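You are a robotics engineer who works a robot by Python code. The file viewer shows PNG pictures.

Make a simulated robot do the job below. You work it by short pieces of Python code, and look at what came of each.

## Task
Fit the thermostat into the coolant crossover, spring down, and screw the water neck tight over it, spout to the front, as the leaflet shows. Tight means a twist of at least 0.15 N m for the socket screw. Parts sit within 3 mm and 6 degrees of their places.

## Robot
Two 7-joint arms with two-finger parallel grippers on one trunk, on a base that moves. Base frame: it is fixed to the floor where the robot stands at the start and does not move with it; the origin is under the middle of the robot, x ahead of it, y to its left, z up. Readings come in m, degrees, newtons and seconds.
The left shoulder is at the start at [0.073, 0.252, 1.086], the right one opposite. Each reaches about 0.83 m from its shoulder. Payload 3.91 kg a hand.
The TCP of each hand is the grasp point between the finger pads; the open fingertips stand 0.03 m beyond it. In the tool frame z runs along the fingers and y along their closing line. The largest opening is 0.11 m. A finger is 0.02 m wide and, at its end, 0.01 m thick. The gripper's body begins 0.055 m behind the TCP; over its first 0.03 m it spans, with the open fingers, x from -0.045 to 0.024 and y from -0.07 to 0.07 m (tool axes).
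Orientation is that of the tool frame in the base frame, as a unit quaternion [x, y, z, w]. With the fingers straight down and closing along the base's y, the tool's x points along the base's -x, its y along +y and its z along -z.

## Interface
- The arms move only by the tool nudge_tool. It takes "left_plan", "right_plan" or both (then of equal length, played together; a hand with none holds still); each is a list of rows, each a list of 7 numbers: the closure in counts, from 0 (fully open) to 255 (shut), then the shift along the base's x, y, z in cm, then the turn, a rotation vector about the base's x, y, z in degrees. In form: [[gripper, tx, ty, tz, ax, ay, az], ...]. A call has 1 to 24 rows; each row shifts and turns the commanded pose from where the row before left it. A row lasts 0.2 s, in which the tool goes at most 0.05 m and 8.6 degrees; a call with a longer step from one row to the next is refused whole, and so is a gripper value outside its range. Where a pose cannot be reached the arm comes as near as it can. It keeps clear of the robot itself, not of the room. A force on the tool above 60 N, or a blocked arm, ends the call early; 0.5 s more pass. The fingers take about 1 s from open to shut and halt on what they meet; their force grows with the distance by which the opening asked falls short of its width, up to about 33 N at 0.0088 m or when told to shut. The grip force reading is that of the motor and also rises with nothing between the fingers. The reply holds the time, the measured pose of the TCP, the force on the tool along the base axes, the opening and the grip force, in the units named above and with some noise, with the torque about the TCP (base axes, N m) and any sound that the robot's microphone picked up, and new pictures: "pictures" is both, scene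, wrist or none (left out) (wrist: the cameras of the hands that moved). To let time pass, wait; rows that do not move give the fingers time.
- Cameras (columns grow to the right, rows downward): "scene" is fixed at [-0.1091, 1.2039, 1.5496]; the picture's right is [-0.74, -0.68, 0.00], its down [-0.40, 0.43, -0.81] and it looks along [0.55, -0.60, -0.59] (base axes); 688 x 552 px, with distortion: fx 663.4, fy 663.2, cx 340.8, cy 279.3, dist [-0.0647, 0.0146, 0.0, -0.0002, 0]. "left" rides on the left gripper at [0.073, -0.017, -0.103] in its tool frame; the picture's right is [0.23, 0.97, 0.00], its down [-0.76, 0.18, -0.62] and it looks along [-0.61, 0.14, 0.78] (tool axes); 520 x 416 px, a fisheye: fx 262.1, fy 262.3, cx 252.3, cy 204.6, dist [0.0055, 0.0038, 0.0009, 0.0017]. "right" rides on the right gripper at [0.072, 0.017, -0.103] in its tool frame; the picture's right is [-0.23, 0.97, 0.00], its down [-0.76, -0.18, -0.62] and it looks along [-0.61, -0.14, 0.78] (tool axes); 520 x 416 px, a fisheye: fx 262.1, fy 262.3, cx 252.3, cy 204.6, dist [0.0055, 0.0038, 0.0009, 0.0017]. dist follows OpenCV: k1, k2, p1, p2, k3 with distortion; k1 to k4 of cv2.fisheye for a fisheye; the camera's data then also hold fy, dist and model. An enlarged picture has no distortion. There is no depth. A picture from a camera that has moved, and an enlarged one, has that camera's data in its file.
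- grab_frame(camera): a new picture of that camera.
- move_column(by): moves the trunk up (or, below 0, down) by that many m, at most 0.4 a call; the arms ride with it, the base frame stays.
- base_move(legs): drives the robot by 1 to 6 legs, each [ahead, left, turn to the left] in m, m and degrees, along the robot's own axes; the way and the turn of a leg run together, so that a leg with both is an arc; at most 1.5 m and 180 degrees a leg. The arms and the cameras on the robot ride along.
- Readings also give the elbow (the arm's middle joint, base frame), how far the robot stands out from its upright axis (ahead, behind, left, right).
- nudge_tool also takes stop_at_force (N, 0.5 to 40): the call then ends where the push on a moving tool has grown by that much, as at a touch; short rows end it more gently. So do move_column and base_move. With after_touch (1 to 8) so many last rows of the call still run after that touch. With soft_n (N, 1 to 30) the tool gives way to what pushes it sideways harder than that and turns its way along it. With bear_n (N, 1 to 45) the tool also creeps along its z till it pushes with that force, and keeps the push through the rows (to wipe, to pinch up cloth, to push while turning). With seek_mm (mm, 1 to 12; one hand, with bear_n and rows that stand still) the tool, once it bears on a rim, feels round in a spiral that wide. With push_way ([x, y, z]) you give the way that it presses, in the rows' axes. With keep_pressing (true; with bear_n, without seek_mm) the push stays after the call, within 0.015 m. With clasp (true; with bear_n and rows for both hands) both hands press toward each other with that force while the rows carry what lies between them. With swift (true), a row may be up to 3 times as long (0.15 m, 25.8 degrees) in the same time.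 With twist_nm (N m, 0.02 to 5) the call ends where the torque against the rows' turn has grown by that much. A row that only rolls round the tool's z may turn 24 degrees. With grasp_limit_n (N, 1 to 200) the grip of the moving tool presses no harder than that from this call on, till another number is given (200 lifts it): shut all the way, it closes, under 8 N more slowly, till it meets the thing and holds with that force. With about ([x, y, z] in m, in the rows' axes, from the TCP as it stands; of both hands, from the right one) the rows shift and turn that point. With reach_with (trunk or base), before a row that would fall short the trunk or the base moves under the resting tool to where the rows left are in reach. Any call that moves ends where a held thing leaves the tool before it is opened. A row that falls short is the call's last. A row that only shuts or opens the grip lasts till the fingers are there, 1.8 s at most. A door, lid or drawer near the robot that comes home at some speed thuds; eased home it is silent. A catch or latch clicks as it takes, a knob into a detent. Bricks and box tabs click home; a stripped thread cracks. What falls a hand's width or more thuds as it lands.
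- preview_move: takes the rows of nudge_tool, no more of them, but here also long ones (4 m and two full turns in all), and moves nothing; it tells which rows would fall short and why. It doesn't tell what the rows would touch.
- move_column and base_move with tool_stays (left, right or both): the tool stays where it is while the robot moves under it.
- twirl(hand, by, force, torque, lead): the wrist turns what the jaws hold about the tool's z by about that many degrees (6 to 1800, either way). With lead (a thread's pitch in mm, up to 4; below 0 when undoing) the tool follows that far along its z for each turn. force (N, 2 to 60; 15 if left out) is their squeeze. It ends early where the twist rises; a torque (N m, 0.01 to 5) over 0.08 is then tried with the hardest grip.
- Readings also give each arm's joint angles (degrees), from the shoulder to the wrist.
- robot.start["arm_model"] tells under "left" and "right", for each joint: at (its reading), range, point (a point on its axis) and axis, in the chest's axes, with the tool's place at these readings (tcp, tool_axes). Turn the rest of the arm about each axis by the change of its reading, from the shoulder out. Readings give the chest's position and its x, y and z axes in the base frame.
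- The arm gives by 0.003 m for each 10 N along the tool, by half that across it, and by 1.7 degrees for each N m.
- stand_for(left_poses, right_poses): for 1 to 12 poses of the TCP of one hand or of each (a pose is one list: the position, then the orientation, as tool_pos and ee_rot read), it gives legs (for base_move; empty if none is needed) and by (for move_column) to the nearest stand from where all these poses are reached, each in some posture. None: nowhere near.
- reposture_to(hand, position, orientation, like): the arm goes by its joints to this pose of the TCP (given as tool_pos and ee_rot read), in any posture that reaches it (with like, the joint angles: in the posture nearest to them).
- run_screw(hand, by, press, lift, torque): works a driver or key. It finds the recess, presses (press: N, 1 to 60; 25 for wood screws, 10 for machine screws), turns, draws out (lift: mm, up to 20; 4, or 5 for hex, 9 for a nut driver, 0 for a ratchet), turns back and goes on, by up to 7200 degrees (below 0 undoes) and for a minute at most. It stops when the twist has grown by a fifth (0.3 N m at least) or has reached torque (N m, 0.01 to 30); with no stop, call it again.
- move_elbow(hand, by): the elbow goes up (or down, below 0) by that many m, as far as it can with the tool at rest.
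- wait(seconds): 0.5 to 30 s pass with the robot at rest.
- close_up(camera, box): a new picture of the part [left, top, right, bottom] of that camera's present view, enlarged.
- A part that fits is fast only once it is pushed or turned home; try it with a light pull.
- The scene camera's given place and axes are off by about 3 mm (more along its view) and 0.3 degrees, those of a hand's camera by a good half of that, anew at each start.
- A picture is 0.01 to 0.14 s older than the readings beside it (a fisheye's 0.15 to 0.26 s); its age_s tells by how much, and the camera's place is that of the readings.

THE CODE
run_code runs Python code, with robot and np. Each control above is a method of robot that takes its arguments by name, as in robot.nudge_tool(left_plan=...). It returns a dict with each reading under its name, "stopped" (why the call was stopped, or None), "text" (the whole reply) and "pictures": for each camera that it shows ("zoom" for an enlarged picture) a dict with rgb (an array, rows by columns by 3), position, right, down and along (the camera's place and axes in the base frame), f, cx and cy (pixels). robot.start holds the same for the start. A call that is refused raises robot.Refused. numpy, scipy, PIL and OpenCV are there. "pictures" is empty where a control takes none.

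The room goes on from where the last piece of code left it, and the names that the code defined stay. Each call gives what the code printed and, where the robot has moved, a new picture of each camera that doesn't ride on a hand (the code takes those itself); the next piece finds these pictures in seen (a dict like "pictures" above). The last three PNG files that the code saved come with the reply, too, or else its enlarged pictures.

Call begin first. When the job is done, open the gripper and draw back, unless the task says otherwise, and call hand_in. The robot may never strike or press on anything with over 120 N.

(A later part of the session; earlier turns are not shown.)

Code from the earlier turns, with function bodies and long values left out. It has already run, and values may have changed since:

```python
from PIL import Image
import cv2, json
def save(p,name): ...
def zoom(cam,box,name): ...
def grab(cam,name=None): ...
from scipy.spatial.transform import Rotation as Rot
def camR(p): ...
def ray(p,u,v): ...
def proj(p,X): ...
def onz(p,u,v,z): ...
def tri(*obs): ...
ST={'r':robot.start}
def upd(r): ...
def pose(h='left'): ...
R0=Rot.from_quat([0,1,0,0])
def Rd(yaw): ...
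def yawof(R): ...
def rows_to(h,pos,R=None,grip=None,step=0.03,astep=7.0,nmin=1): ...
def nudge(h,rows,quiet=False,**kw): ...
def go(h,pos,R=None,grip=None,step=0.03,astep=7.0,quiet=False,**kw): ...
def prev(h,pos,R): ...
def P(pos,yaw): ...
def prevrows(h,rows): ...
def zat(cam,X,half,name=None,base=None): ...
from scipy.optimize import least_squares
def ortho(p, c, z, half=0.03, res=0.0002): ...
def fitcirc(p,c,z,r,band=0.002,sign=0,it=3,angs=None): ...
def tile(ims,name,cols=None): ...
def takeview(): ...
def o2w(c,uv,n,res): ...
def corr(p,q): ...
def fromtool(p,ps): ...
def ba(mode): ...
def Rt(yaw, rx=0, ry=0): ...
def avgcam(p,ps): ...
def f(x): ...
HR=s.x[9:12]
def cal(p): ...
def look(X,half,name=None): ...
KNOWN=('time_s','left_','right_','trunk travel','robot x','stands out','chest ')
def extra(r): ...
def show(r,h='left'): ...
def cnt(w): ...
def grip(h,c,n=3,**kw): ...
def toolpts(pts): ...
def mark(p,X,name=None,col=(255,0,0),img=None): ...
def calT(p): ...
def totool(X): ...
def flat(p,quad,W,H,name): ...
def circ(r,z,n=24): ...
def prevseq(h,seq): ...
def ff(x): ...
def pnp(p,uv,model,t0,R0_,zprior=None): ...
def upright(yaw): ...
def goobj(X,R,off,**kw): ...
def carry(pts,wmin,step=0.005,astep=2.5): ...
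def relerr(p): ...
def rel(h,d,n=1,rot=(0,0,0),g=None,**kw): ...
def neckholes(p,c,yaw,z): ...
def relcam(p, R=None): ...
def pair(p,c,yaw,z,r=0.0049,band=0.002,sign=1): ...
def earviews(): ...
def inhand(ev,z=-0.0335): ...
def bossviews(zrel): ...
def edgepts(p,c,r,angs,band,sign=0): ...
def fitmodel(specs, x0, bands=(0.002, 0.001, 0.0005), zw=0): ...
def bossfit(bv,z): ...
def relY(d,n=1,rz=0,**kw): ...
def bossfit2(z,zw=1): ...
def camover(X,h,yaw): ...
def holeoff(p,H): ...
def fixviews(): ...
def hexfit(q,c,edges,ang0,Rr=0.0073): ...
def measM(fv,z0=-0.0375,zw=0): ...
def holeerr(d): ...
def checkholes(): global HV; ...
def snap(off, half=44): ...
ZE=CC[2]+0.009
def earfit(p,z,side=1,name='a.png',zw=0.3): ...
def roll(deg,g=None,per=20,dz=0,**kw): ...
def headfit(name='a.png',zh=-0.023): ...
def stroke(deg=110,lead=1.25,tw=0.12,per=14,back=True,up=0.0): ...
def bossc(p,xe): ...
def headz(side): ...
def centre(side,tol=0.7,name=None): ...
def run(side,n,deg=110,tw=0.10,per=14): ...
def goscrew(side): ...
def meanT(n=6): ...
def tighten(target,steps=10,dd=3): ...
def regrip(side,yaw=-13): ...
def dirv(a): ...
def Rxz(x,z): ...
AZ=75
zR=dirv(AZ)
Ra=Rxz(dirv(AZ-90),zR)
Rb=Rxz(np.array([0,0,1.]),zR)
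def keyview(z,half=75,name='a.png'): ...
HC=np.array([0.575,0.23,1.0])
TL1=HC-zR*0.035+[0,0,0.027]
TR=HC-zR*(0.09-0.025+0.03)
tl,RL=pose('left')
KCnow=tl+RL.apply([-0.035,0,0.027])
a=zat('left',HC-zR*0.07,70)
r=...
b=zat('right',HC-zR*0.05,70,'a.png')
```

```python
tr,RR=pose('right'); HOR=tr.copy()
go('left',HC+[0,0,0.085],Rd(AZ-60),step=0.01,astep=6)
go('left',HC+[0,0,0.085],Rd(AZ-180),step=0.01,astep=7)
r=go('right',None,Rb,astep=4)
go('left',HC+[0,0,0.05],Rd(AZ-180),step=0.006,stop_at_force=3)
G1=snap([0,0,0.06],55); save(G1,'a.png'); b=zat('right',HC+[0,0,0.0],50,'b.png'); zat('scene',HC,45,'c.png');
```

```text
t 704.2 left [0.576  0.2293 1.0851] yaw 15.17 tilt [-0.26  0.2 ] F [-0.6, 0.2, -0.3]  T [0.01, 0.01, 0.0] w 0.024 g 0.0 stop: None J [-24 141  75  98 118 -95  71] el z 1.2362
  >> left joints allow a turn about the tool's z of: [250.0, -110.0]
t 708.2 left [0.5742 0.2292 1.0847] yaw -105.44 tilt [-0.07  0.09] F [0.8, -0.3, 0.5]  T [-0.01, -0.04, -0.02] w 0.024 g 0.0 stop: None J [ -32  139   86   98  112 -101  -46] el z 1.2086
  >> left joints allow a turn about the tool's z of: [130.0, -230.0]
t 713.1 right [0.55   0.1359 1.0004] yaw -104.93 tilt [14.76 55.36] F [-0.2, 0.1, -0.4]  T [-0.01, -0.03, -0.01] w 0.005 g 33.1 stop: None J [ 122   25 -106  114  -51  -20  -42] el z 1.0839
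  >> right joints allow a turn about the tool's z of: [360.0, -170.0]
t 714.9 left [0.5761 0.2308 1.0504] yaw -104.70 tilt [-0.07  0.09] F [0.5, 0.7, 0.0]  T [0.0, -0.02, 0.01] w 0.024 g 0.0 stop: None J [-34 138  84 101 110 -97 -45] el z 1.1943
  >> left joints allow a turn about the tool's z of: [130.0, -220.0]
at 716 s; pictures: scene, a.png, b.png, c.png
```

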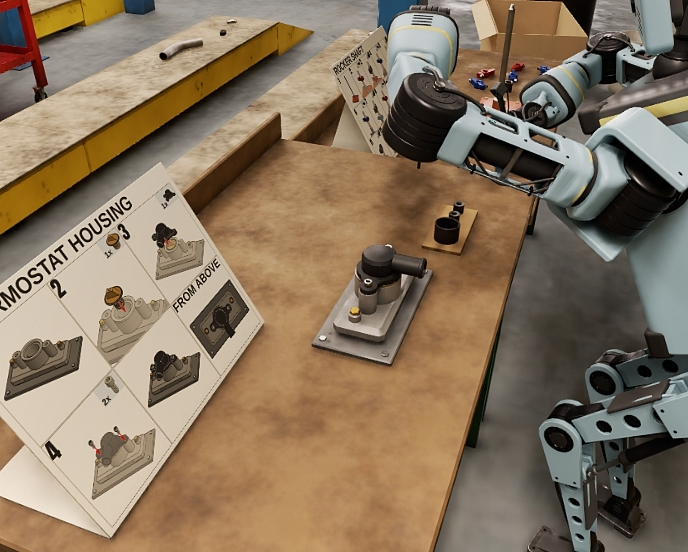

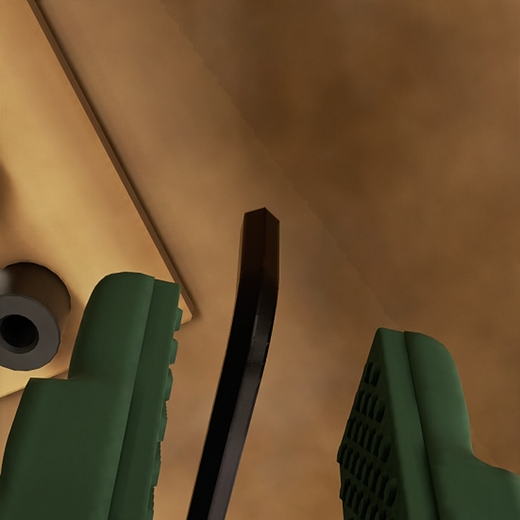

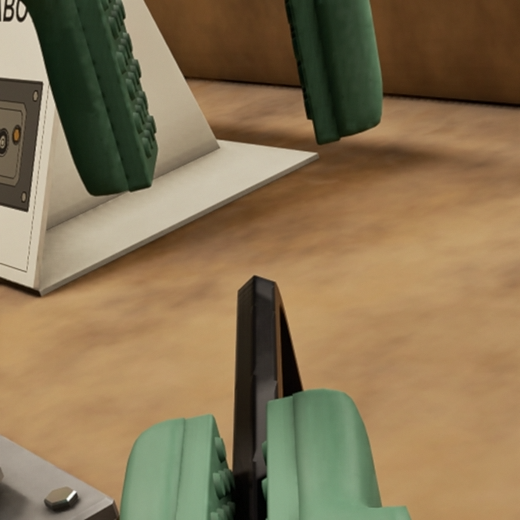

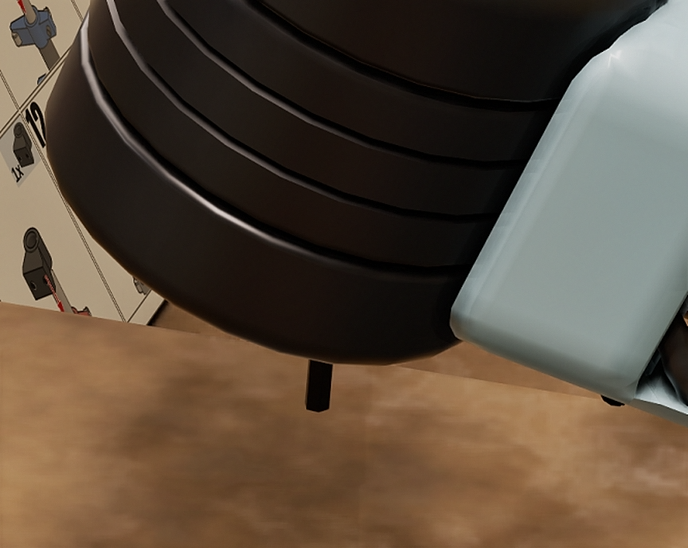

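```python
G1c=cal(G1)
go('left',HC+[0,0,0.05]+dirv(AZ-90)*0.012,Rd(AZ-90),grip=cnt(0.06),step=0.006,astep=7)
G2=snap([0.012,-0.01,0.06],65); G2c=cal(G2); save(G2,'a.png')
Image.fromarray(cv2.resize(G1['rgb'][170:380,160:370],None,fx=3,fy=3,interpolation=cv2.INTER_CUBIC)).save('b.png')
```

```text
t 718.6 left [0.5851 0.2267 1.0498] yaw -15.06 tilt [0.02 0.11] F [1.4, 0.5, -1.3]  T [0.01, -0.03, 0.02] w 0.0599 g 0.1 stop: None J [-28 140  75  99 114 -92  42] el z 1.2189
  >> left joints allow a turn about the tool's z of: [220.0, -130.0]
at 719 s; pictures: scene, a.png, b.png
```

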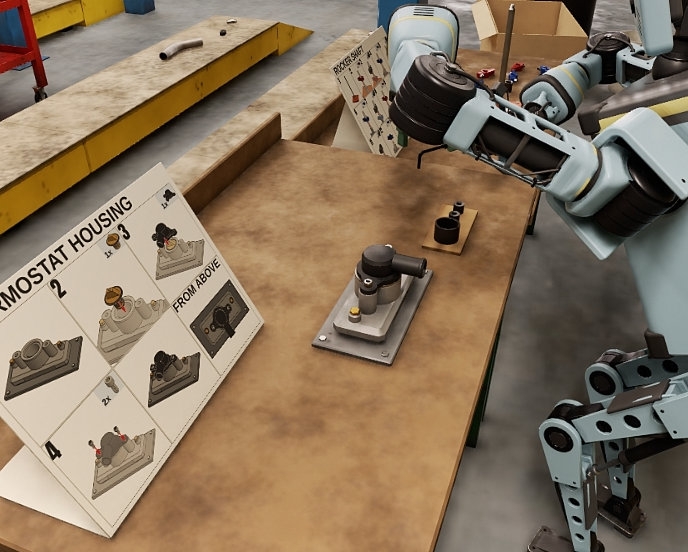

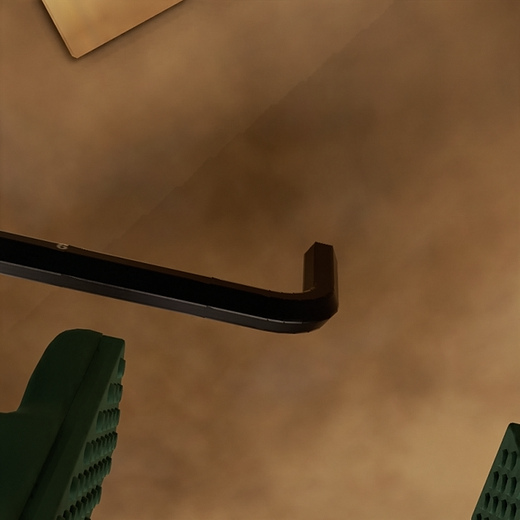

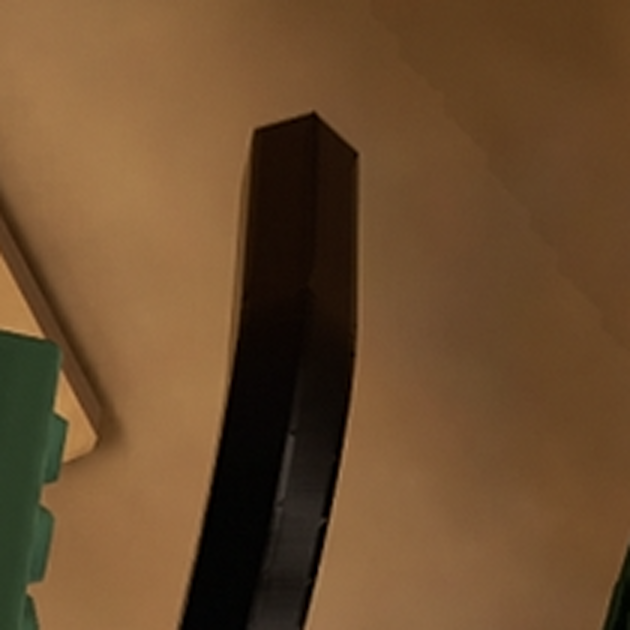

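```python
HEX=np.array([(3.464*np.cos(a),3.464*np.sin(a)) for a in np.radians(np.arange(0,360,60))])*1e-3
# key frame: x = lever direction e1, z = -e2 (up), origin at the corner of the two axes
def keypts(x): return x[:3],Rot.from_euler('ZYX',x[3:6],degrees=True)
LS=0.0306
def tipv(k,LS=LS): return np.array([HEX[k,0],HEX[k,1],-LS])
def lever_edges(): return [(np.array([0.012,h[1],h[0]]),np.array([0.07,h[1],h[0]])) for h in HEX]
def short_edges(): return [(np.array([h[0],h[1],-0.012]),np.array([h[0],h[1],-LS])) for h in HEX]
def silres(p,t,R,edges,uv,side):
    ds=[]
    for a,b in edges:
        A,B=proj(p,t+R.apply([a,b])); d=(B-A)/np.linalg.norm(B-A); n=np.array([-d[1],d[0]]); n=n*np.sign(n@side); ds.append((A-uv)@n)
    return max(ds)
def ff(x):
    t,R=keypts(x); L=x[6]; o=[]
    for k,uv in ((3,(265,207.3)),(2,(244.7,213.3)),(4,(279.3,221.3))): o+=list(proj(G1c,t+R.apply(tipv(KM1[k],L)))-uv)
    for k,uv in ((0,(304,253)),(5,(316,242)),(4,(333,246))): o+=list(proj(G2c,t+R.apply(tipv(k,L)))-uv)
    o+=list(proj(G2c,t+R.apply([0.0435,-0.003,0]))-(62,245))
    for uv,s in (((220,380),(-1,0)),((189,518),(-1,0)),((262,380),(1,0)),((229,518),(1,0))): o.append(silres(G1c,t,R,lever_edges(),uv,s))
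    for uv,s in (((241,270),(-1,0)),((279,270),(1,0))): o.append(silres(G1c,t,R,short_edges(),uv,s))
    for uv,s in (((0,231),(0,-1)),((270,290),(0,-1)),((0,272),(0,1)),((265,330),(0,1))): o.append(silres(G2c,t,R,lever_edges(),uv,s))
    for uv,s in (((303,285),(-1,0)),((338,285),(1,0))): o.append(silres(G2c,t,R,short_edges(),uv,s))
    o.append((L-0.0306)*2000)
    return np.array(o)
KM1={3:3,2:4,4:2}
s=least_squares(ff,np.r_[HC,AZ-180,0,0,0.0306],x_scale=[1e-3]*3+[1,1,1,1e-3]); print(s.x,s.fun.round(1))
kt,kR=keypts(s.x); print('tip',kt+kR.apply([0,0,-s.x[6]]))
def keywire(t,R,L=LS):
    return t+R.apply(np.r_[[tipv(k,L) for k in range(6)],[[h[0],h[1],-0.012] for h in HEX],[[x,h[1],h[0]] for h in HEX for x in (0.012,0.03,0.05)]])
tile([mark(G1c,keywire(kt,kR,s.x[6])),mark(G2c,keywire(kt,kR,s.x[6]))],'a.png')
```

```text
[   0.574     0.2283    0.9985 -104.1379    1.9157    0.0682    0.0314] [-0.2  0.4  0.2  0.3  0.8  0.   0.7  1.7  0.3 -0.3  0.5 -0.4  1.7  2.  -0.6 -0.6  1.  -0.7  3.   0.4  2.1  1.2  0.6  0.1  2.5 -0.5  1.7]
tip [0.5743 0.2293 0.967 ]
at 719 s; pictures: a.png
```

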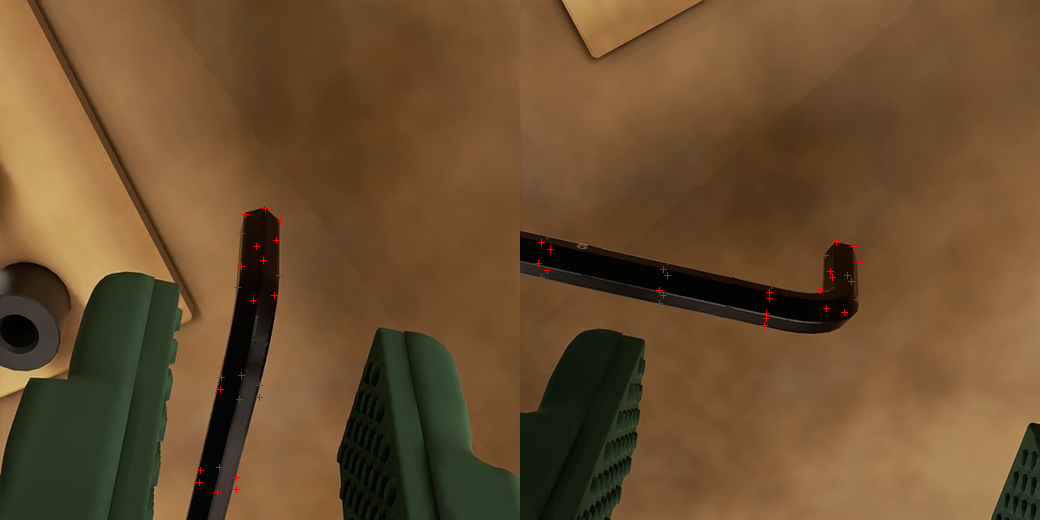

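```python
kR2=Rot.from_euler('ZYX',[-104.3,1.5,0],degrees=True); RL2=kR2*R0
go('left',kt+kR2.apply([0,0,0.05]),RL2,grip=cnt(0.02),step=0.006,astep=7)
go('left',kt+kR2.apply([0,0,0.018]),RL2,step=0.004,stop_at_force=3)
G3=snap([0,0,0.035],44); q=relcam(G3,R0)
im=mark(q,keywire(np.array([0,0,-0.018]),Rot.identity(),0.0314))
Image.fromarray(cv2.resize(im,None,fx=1.6,fy=1.6,interpolation=cv2.INTER_CUBIC)).save('a.png'); zat('right',HC,50,'b.png'); zat('scene',HC,45,'c.png');
```

```text
t 722.3 left [0.5737 0.2255 1.0483] yaw -104.54 tilt [0.16 1.29] F [0.8, -0.6, 0.1]  T [0.0, 0.02, 0.01] w 0.0197 g 0.1 stop: None J [-34 139  84 102 109 -97 -44] el z 1.1968
  >> left joints allow a turn about the tool's z of: [130.0, -220.0]
t 724.4 left [0.5738 0.2292 1.0161] yaw -104.38 tilt [0.69 1.55] F [-0.1, 0.7, 0.3]  T [-0.04, -0.01, 0.04] w 0.0197 g 0.0 stop: None J [-38 138  83 105 106 -94 -42] el z 1.1815
  >> left joints allow a turn about the tool's z of: [130.0, -220.0]
at 725 s; pictures: scene, a.png, b.png, c.png
```

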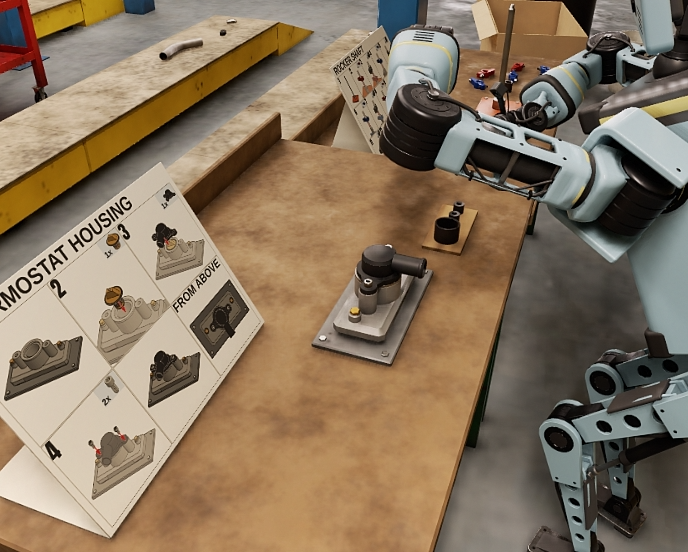

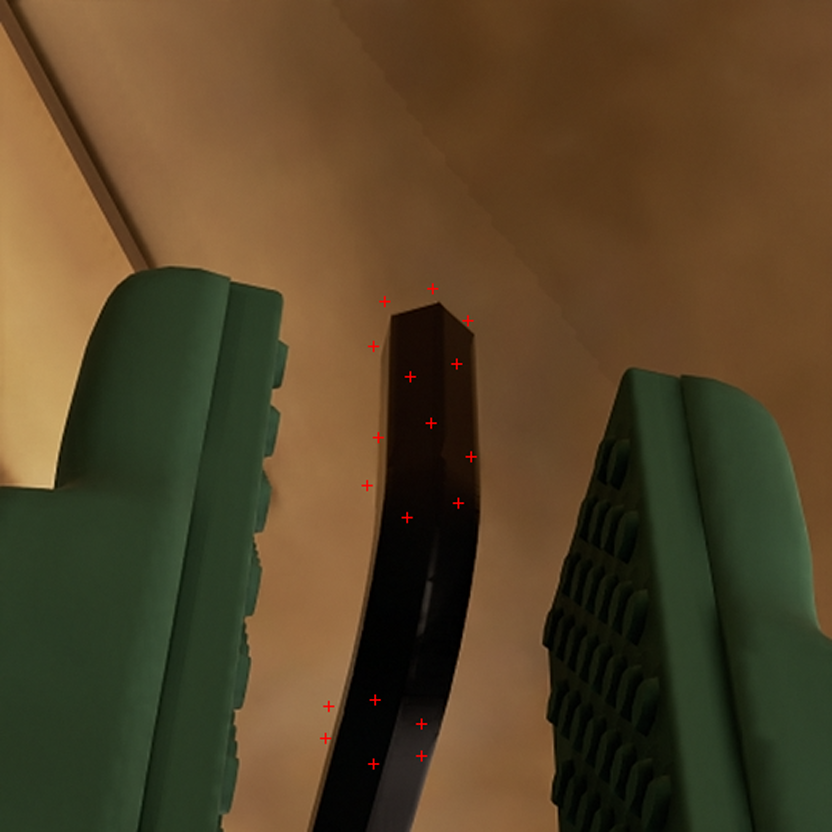

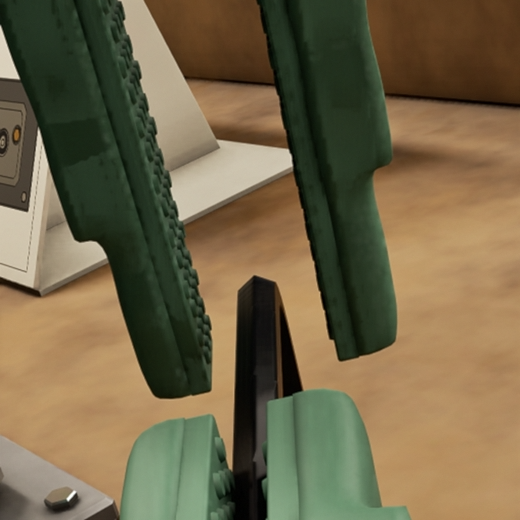

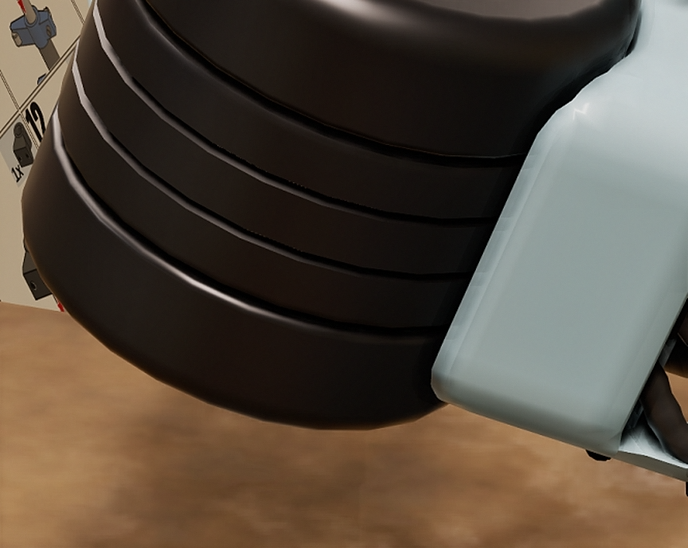

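```python
relY([1.1,0.4,0],1)
r=nudge('left',[[255,0,0,0,0,0,0]]*3); show(r,'right')
HOL2=pose('left'); HOR2=pose('right')
if r['left_grasp_force']>25 and 0.003<r['left_width']<0.008:
    r=nudge('right',[[cnt(0.024),0,0,0,0,0,0]]*2); show(r,'left')
    rel('right',-zR*70,10)
G4=snap([0,0,0.035],44); q=relcam(G4,R0)
im=mark(q,keywire(np.array([0,0,-0.018]),Rot.identity(),0.0314))
Image.fromarray(cv2.resize(im,None,fx=1.6,fy=1.6,interpolation=cv2.INTER_CUBIC)).save('a.png'); zat('right',HC,50,'b.png');
```

```text
t 725.6 left [0.5746 0.2279 1.0161] yaw -104.38 tilt [0.69 1.55] F [-0.4, 0.3, -0.2]  T [0.02, -0.03, -0.01] w 0.0197 g 0.1 stop: None J [-38 138  83 105 106 -94 -43] el z 1.1793
  >> left joints allow a turn about the tool's z of: [130.0, -220.0]
t 726.6 left [0.5746 0.2278 1.016 ] yaw -104.38 tilt [0.69 1.55] F [-0.8, 0.2, -0.5] [-0.45, 0.22, -0.01] T [-0.01, 0.02, 0.0] w 0.0054 g 32.7 stop: None J [-38 138  83 105 106 -94 -43] el z 1.1793
  >> left joints allow a turn about the tool's z of: [130.0, -220.0]
t 726.6 right [0.5502 0.1359 1.0003] yaw -105.22 tilt [15.04 55.29] F [0.8, -0.8, 0.1] [0.29, -0.36, -0.06] T [-0.01, 0.02, -0.01] w 0.005 g 33.0 stop: None J [ 122   25 -106  114  -51  -20  -42] el z 1.0839
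  >> left joints allow a turn about the tool's z of: [130.0, -220.0]
t 727.4 right [0.5501 0.136  1.0003] yaw -105.00 tilt [14.83 55.34] F [1.1, 0.0, -0.3] [0.06, 0.01, -0.25] T [0.02, 0.01, 0.02] w 0.0238 g 0.1 stop: None J [ 122   25 -106  114  -51  -21  -42] el z 1.0839
  >> right joints allow a turn about the tool's z of: [360.0, -170.0]
t 727.4 left [0.5747 0.2279 1.016 ] yaw -104.22 tilt [0.68 1.55] F [0.7, -0.8, 0.5] [-0.21, 0.13, 0.42] T [-0.02, 0.03, 0.02] w 0.0054 g 33.1 stop: None J [-38 138  83 104 106 -94 -43] el z 1.1793
  >> right joints allow a turn about the tool's z of: [360.0, -170.0]
t 729.9 right [0.5316 0.0683 1.0013] yaw -105.11 tilt [14.94 55.31] F [0.1, 0.0, 0.4]  T [0.0, -0.01, 0.02] w 0.0238 g 0.0 stop: None J [ 119   38 -104  123  -57  -16  -42] el z 1.07
  >> right joints allow a turn about the tool's z of: [360.0, -160.0]
at 731 s; pictures: scene, a.png, b.png
```

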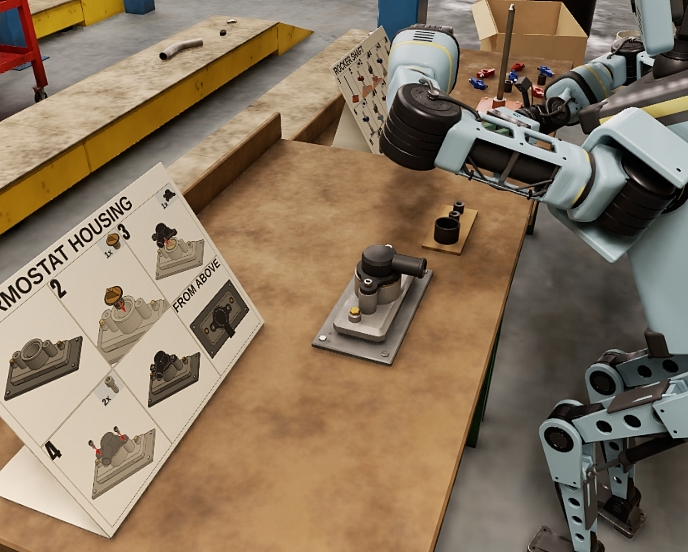

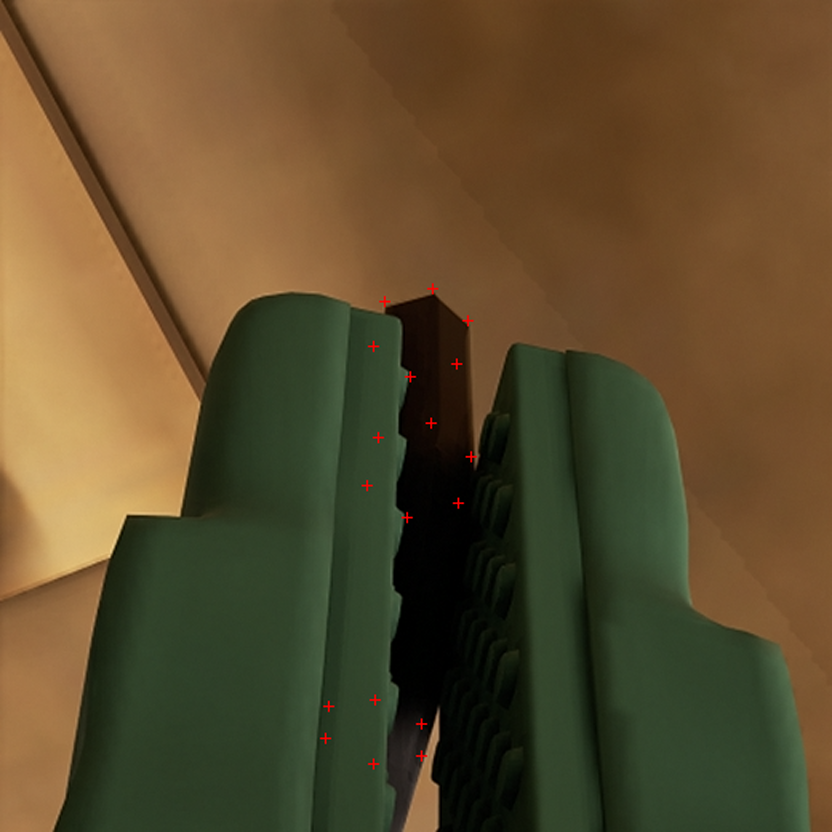

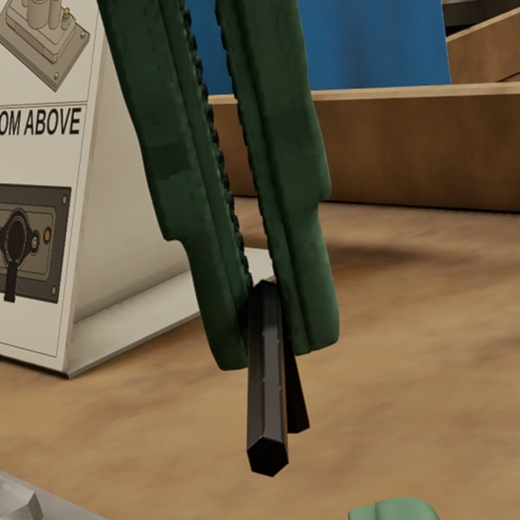

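```python
go('left',[0.575,0.235,1.04],Rd(-15),step=0.005,astep=4)
upd(robot.wait(seconds=0.7))
b=zat('right',toolpts([-0.01,0,0.03]),48); tl,RL=pose('left')
kw=keywire(toolpts([0,0,0.018]),RL*R0.inv(),0.0314)
fing=toolpts([[sx*0.01,-0.003,z] for sx in (-1,1) for z in (0.03,0.0)])
im=mark(b,kw); mark(b,fing,img=im,col=(0,255,255)); Image.fromarray(cv2.resize(im,None,fx=1.6,fy=1.6,interpolation=cv2.INTER_CUBIC)).save('a.png')
zat('scene',toolpts([-0.02,0,0.03]),45,'c.png');
```

```text
t 735.6 left [0.5738 0.2342 1.039 ] yaw -14.82 tilt [ 0.1  -0.13] F [0.0, 0.0, 0.1]  T [0.04, -0.03, 0.0] w 0.0054 g 33.3 stop: None J [-29 138  75 103 113 -91  43] el z 1.215
  >> left joints allow a turn about the tool's z of: [220.0, -140.0]
at 736 s; pictures: scene, a.png, c.png
```

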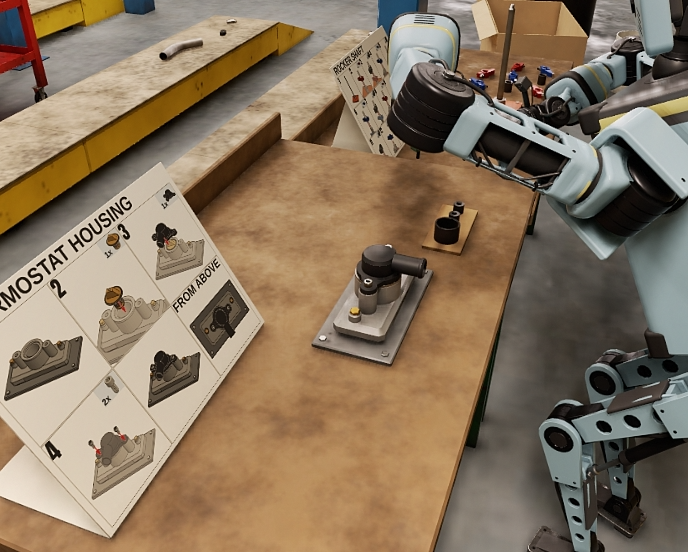

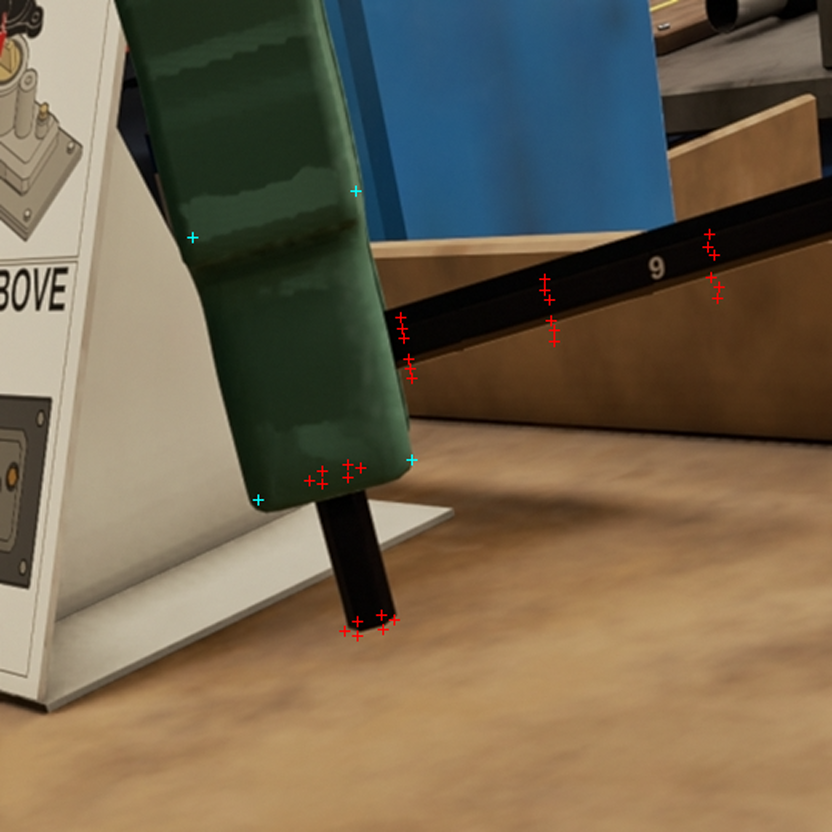

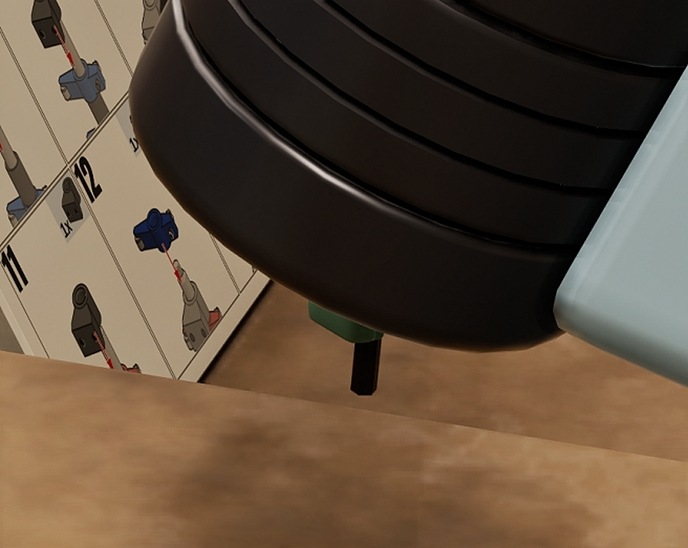

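```python
KT=np.array([-0.0003,0.0002,0.049]); KP=1.9
def Rk(yaw): return Rot.from_euler('ZY',[yaw,KP],degrees=True)*R0
ZH=ZE+0.008
def tipto(X,yaw,**kw):
    R=Rk(yaw); return go('left',np.array(X)-R.apply(KT),R,**kw)
tipto([0.53,0.38,0.985],-40,step=0.006,astep=4)
tipto([HR[0],HR[1],ZH+0.028],-40,step=0.006,astep=4)
def sockview(zrel,name='a.png'):
    p=snap([0,0,-zrel],44); yaw=yawof(pose('left')[1]); q=relcam(p,Rk(0))
    c,rr,e=fitcirc(q,[-0.0013,0],zrel,0.0063,0.003,sign=-1)
    o=ortho(q,c,zrel,0.008,0.00003).astype(float); o=np.clip(255*(o/255)**0.55,0,255).astype(np.uint8)
    for a in range(0,360,10):
        u=266-np.sin(np.radians(a))*np.array([3.6,4.4 if a%60==0 else 3.9])/0.03; v=266-np.cos(np.radians(a))*np.array([3.6,4.4 if a%60==0 else 3.9])/0.03
        cv2.line(o,(int(u[0]),int(v[0])),(int(u[1]),int(v[1])),(255,0,0),1)
    tile([p['rgb'],o],name); print('yaw',yaw,'head',c,rr); return p,q,c
p,q,c=sockview(ZH-pose('left')[0][2])
```

```text
t 742.1 left [0.5292 0.3786 1.0341] yaw -39.40 tilt [-1.68  1.09] F [0.1, 0.4, -0.6]  T [-0.02, -0.02, -0.01] w 0.0054 g 32.7 stop: None J [ -27  115   75  110  108 -101    5] el z 1.169
  >> left joints allow a turn about the tool's z of: [180.0, -170.0]
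t 746.5 left [0.4538 0.4736 1.0308] yaw -40.39 tilt [-1.12  1.27] F [0.3, 0.1, 0.0]  T [0.0, 0.02, -0.01] w 0.0054 g 33.4 stop: None J [ -20   95   74  117  103 -110   -6] el z 1.1145
  >> left joints allow a turn about the tool's z of: [160.0, -170.0]
yaw -40.35099257089755 head [-0.0005 -0.0028 -0.0784] 0.006202455864028849
at 747 s; pictures: scene, a.png
```

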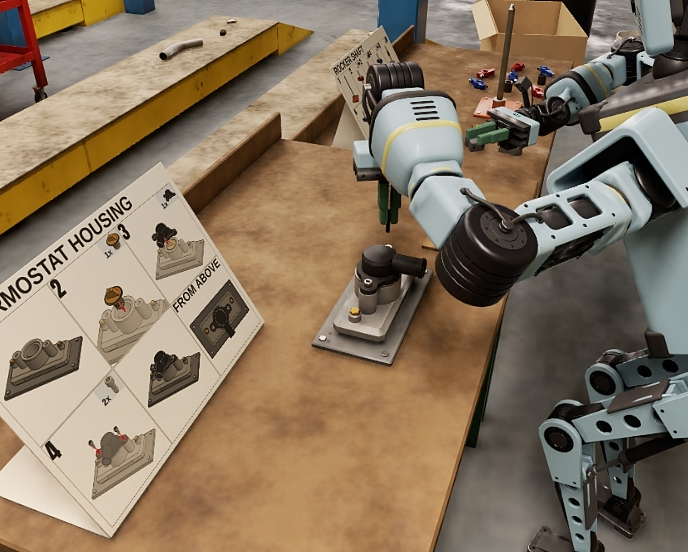

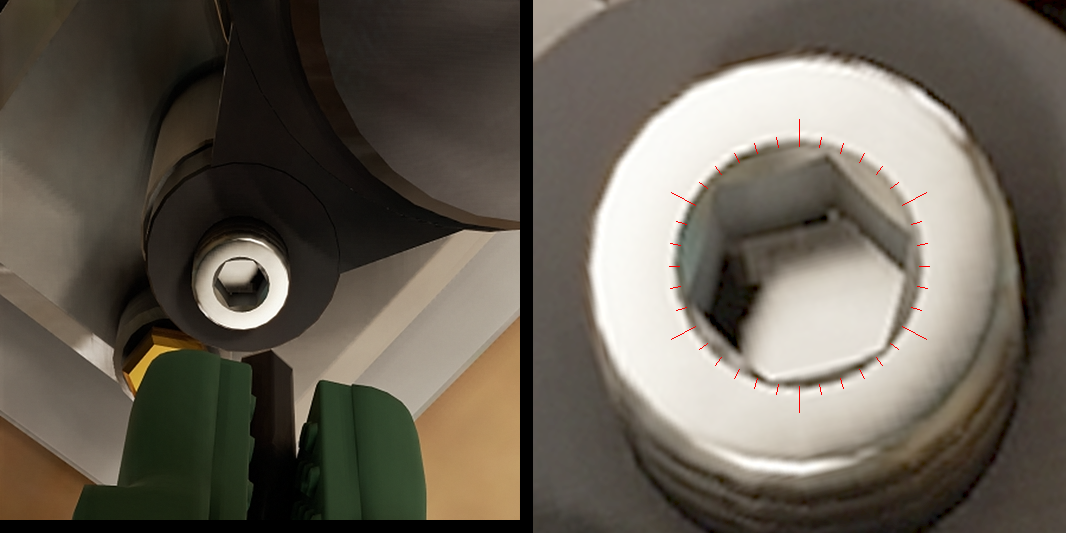

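```python
TIP0=Rk(0).apply(KT); print(TIP0)
d=Rot.from_euler('z',-40.35,degrees=True).apply(c-TIP0)
tl,RL=pose('left'); Xs=tl+Rot.from_euler('z',-40.35,degrees=True).apply(c); print(Xs)
tipto([(Xs[0]+HR[0])/2,(Xs[1]+HR[1])/2,ZH+0.017],-55.5,step=0.004,astep=4)
p,q,c=sockview(ZH-pose('left')[0][2]); print((c-TIP0)*1e3)
```

```text
[-0.0013  0.0002 -0.049 ]
[0.4515 0.4718 0.9523]
t 748.2 left [0.4532 0.4687 1.0173] yaw -55.29 tilt [-0.94  1.66] F [-0.9, -1.4, 0.6]  T [-0.01, -0.01, -0.02] w 0.0054 g 33.1 stop: None J [ -20   94   72  119  102 -109  -21] el z 1.112
  >> left joints allow a turn about the tool's z of: [150.0, -190.0]
yaw -55.18357505372835 head [-0.0025  0.0004 -0.0649] 0.006253912719356477
[ -1.1521   0.2127 -15.9578]
at 749 s; pictures: scene, a.png
```

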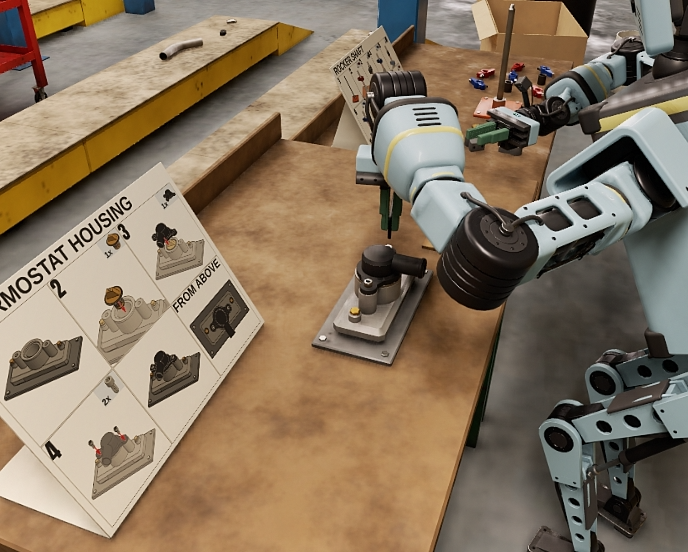

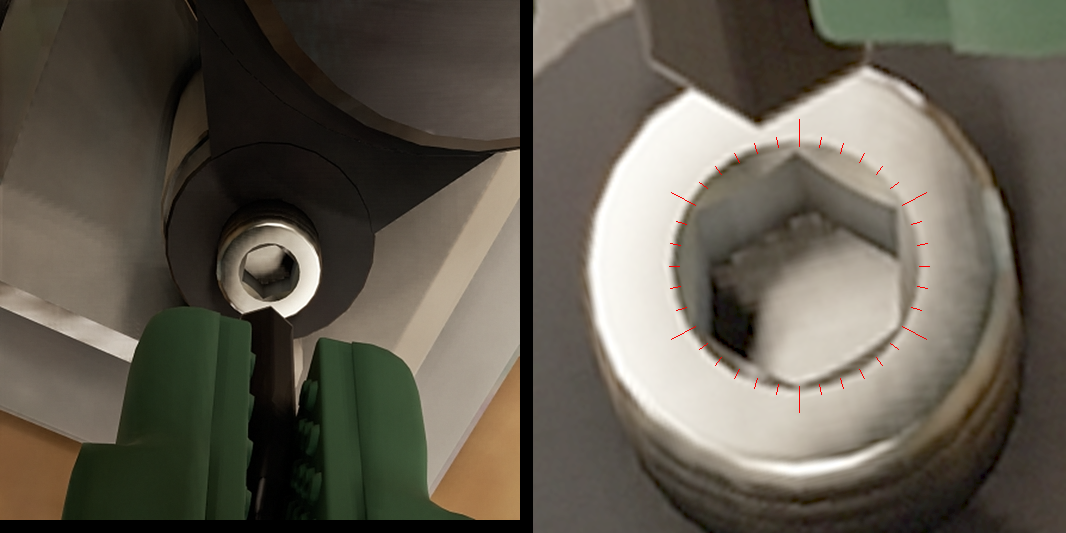

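```python
relY([-0.8,0.2,-13.5],6,0.4,stop_at_force=3)
def tipview(name='a.png'):
    p=snap([0,0,0.048],44); q=relcam(p,Rk(0)); zr=ZH-pose('left')[0][2]
    x,e=fitmodel([(q,[0,0,0],0.0062,np.arange(120,255,3),-1),(q,[0,0,0],0.0037,np.arange(130,245,4),1)],[TIP0[0],TIP0[1],zr,0],bands=(0.0015,0.0008,0.0004),zw=5)
    im=mark(q,x[:3]+np.r_[circ(0.0062,0,16),circ(0.0037,0,12)]); mark(q,TIP0+np.c_[HEX,np.zeros(6)],img=im,col=(0,255,255))
    Image.fromarray(cv2.resize(im[130:400,130:400],None,fx=3,fy=3,interpolation=cv2.INTER_CUBIC)).save(name)
    print('head-tip mm',(x[:3]-TIP0)*1e3,e); return (x[:3]-TIP0)*1e3
d=tipview()
```

```text
t 750.5 left [0.4533 0.4709 1.005 ] yaw -55.18 tilt [-0.94  1.66] F [0.5, 0.4, -0.8]  T [-0.01, 0.04, 0.03] w 0.0054 g 32.8 stop: None J [ -21   93   71  120  101 -107  -21] el z 1.1074
  >> left joints allow a turn about the tool's z of: [150.0, -190.0]
head-tip mm [-0.0053 -0.5937 -3.6575] 0.07759538333826627
at 751 s; pictures: scene, a.png
```

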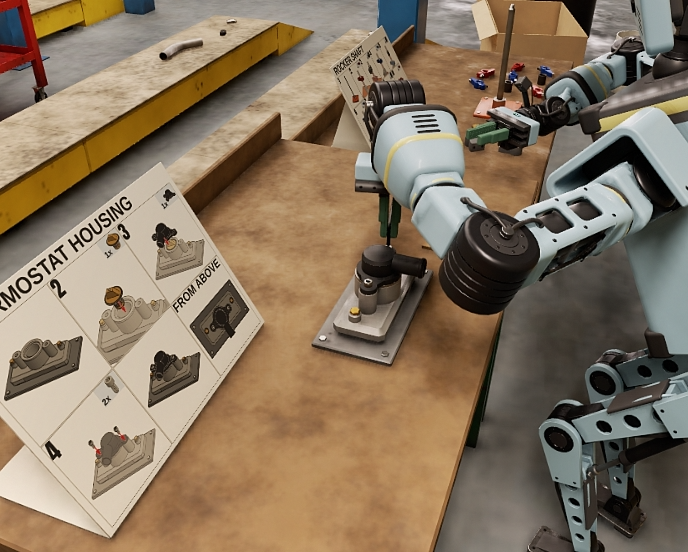

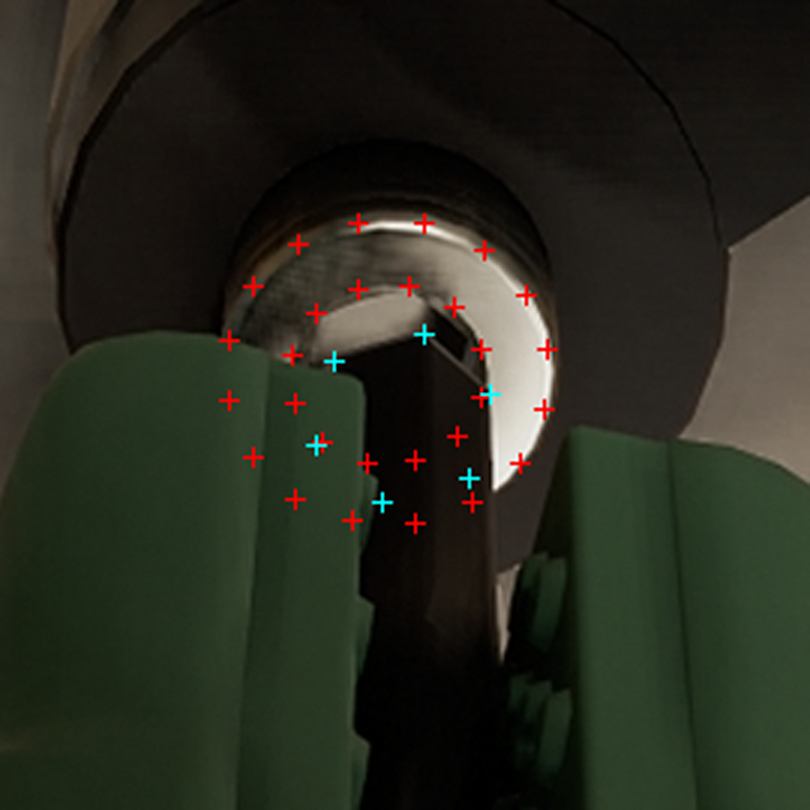

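```python
r=relY([0.2,-0.2,-10],10,stop_at_force=3)
d=tipview(); show(ST['r'])
```

```text
t 753.1 left [0.4523 0.4696 1.    ] yaw -55.18 tilt [-0.94  1.66] F [-1.1, 0.0, -0.4]  T [0.0, -0.03, 0.0] w 0.0054 g 33.3 stop: stopped in row 7 (left hand): the force on the tool changed by as much as was asked; the commanded pose now lies on the row's line, as far along as the tool got J [ -21   93   70  120  100 -106  -21] el z 1.1072
  >> left joints allow a turn about the tool's z of: [150.0, -190.0] | stopped in row 7 (left hand): the force on the tool changed by as much as was asked; the commanded pose now lies on the row's line, as far along as the tool got
head-tip mm [-0.3346  0.044   1.2426] 0.04257548088712742
t 753.8 left [0.4524 0.4696 1.0001] yaw -55.18 tilt [-0.94  1.66] F [1.2, -0.6, 0.0] [0.23, -0.43, -0.46] T [-0.01, 0.02, -0.01] w 0.0054 g 33.2 stop: None J [ -21   93   70  120  100 -106  -21] el z 1.1072
at 754 s; pictures: scene, a.png
```

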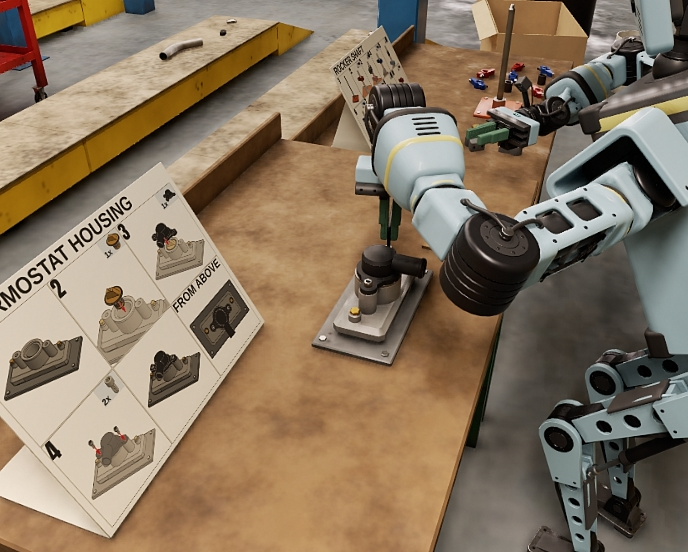

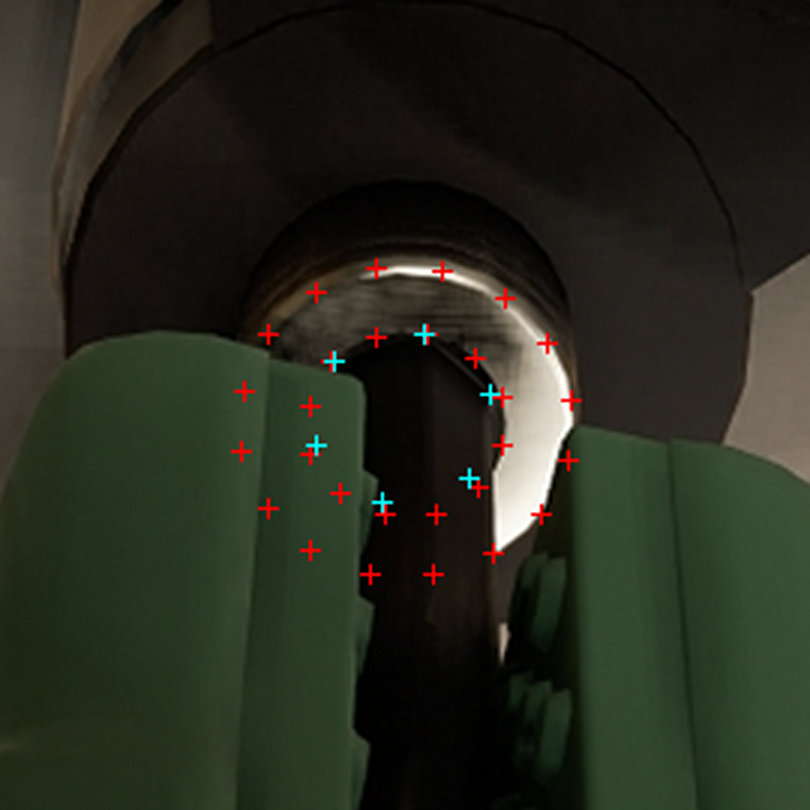

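```python
r=nudge('left',[[255,0,0,0,0,0,0]]*3,bear_n=8,seek_mm=1.5,push_way=[0,0,-1])
d=tipview(); show(ST['r'])
```

```text
t 770.9 left [0.4538 0.4705 0.9968] yaw -55.33 tilt [-1.05  1.46] F [-0.7, -2.5, 7.0] [0.57, -0.16, 7.6] T [-0.09, 0.02, -0.01] w 0.0054 g 33.4 stop: None J [ -16   93   65  120  100 -106  -21] el z 1.106
  >> left joints allow a turn about the tool's z of: [150.0, -190.0] | the left tool went since the first touch: [0.0002, 0.0004, -0.0001]
head-tip mm [-0.0782  0.027   4.5426] 0.038105308147335426
t 771.6 left [0.4538 0.4705 0.9968] yaw -55.28 tilt [-1.05  1.45] F [-0.4, -2.9, 8.0] [-0.35, -2.59, 6.37] T [-0.15, -0.01, 0.02] w 0.0054 g 33.2 stop: None J [ -16   93   65  120  100 -106  -21] el z 1.106
at 772 s; pictures: scene, a.png
```

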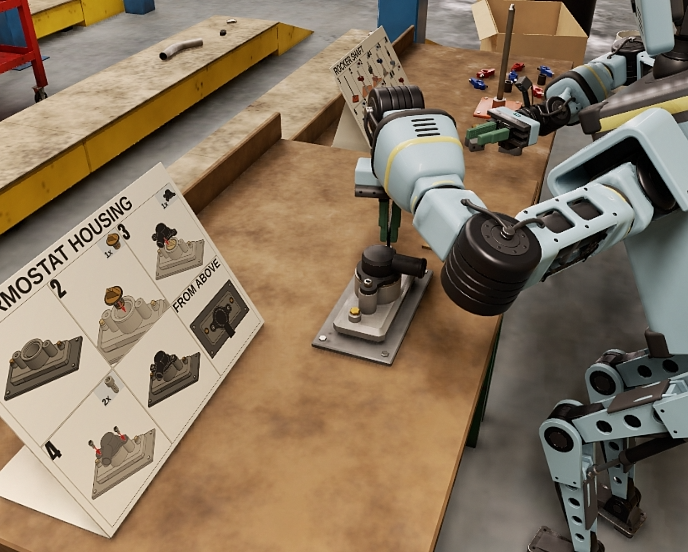

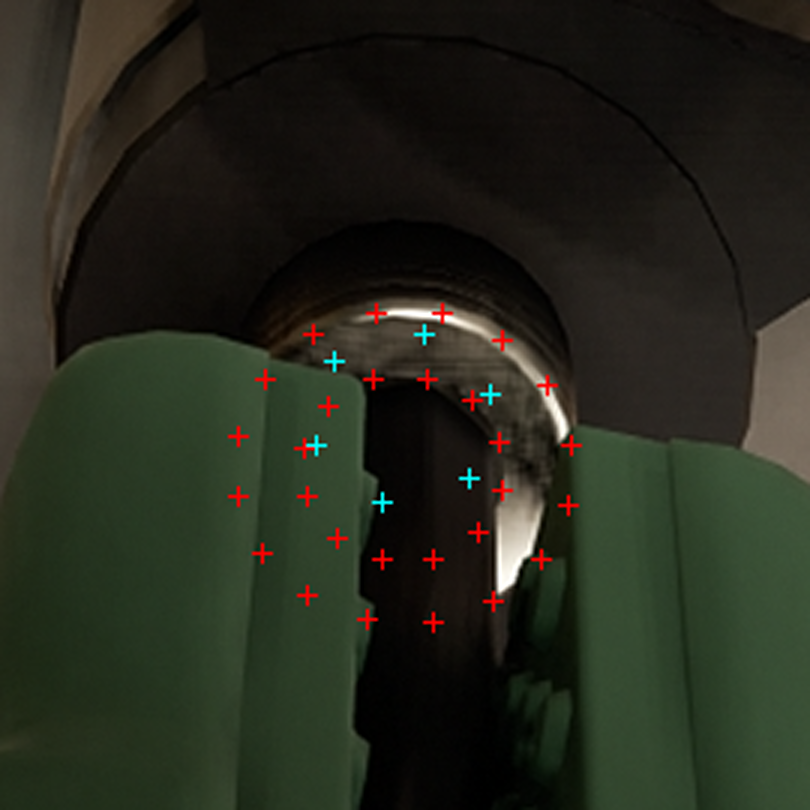

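```python
def keyturn(deg,per=1.0,**kw):
    n=max(1,int(np.ceil(abs(deg)/per))); ab=pose('left')[1].apply(KT)
    return nudge('left',[[255,0,0,0,0,0,deg/n]]*n,about=[float(v) for v in ab],quiet=True,**kw)
def sounds(r): return [l for l in r['text'].split('\n') if not l.startswith(KNOWN) and 'joints allow' not in l]
def keytighten(target,steps,dd=2):
    for i in range(steps):
        r=keyturn(-dd); T,F=meanT(2)
        print(i,'yaw %.1f'%yawof(pose('left')[1]),'Tend',r['left_torque'][2],'T',T.round(3),'F',F.round(1),'w',r['left_width'],'z',r['left_tool_pos'][2],sounds(r))
        if max(T[2],r['left_torque'][2]-0.03)>=target or r['stopped']: break
print(meanT(4))
keytighten(0.25,10,2)
d=tipview()
```

```text
(array([-0.1025,  0.0075,  0.0175]), array([-0.32  , -2.275 ,  7.0125]))
0 yaw -56.9 Tend 0.03 T [-0.1  -0.07  0.  ] F [ 2.4 -2.3  6.7] w 0.0054 z 0.9968 []
1 yaw -58.6 Tend 0.04 T [-0.075 -0.04   0.03 ] F [ 0.9 -0.9  6.7] w 0.0054 z 0.9968 []
2 yaw -60.8 Tend 0.11 T [-0.125 -0.02   0.06 ] F [-0.3 -1.7  7. ] w 0.0054 z 0.9968 []
3 yaw -62.7 Tend 0.24 T [-0.15   0.095  0.145] F [-0.5 -2.3  6.9] w 0.0053 z 0.9968 []
4 yaw -64.8 Tend 0.24 T [-0.195  0.05   0.195] F [-0.1 -3.1  6.9] w 0.0053 z 0.9968 []
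5 yaw -66.9 Tend 0.3 T [-0.215  0.06   0.225] F [-0.  -2.3  7. ] w 0.0053 z 0.9968 []
head-tip mm [-0.0115  0.0434  4.5427] 0.03809516492521209
at 784 s; pictures: scene, a.png
```

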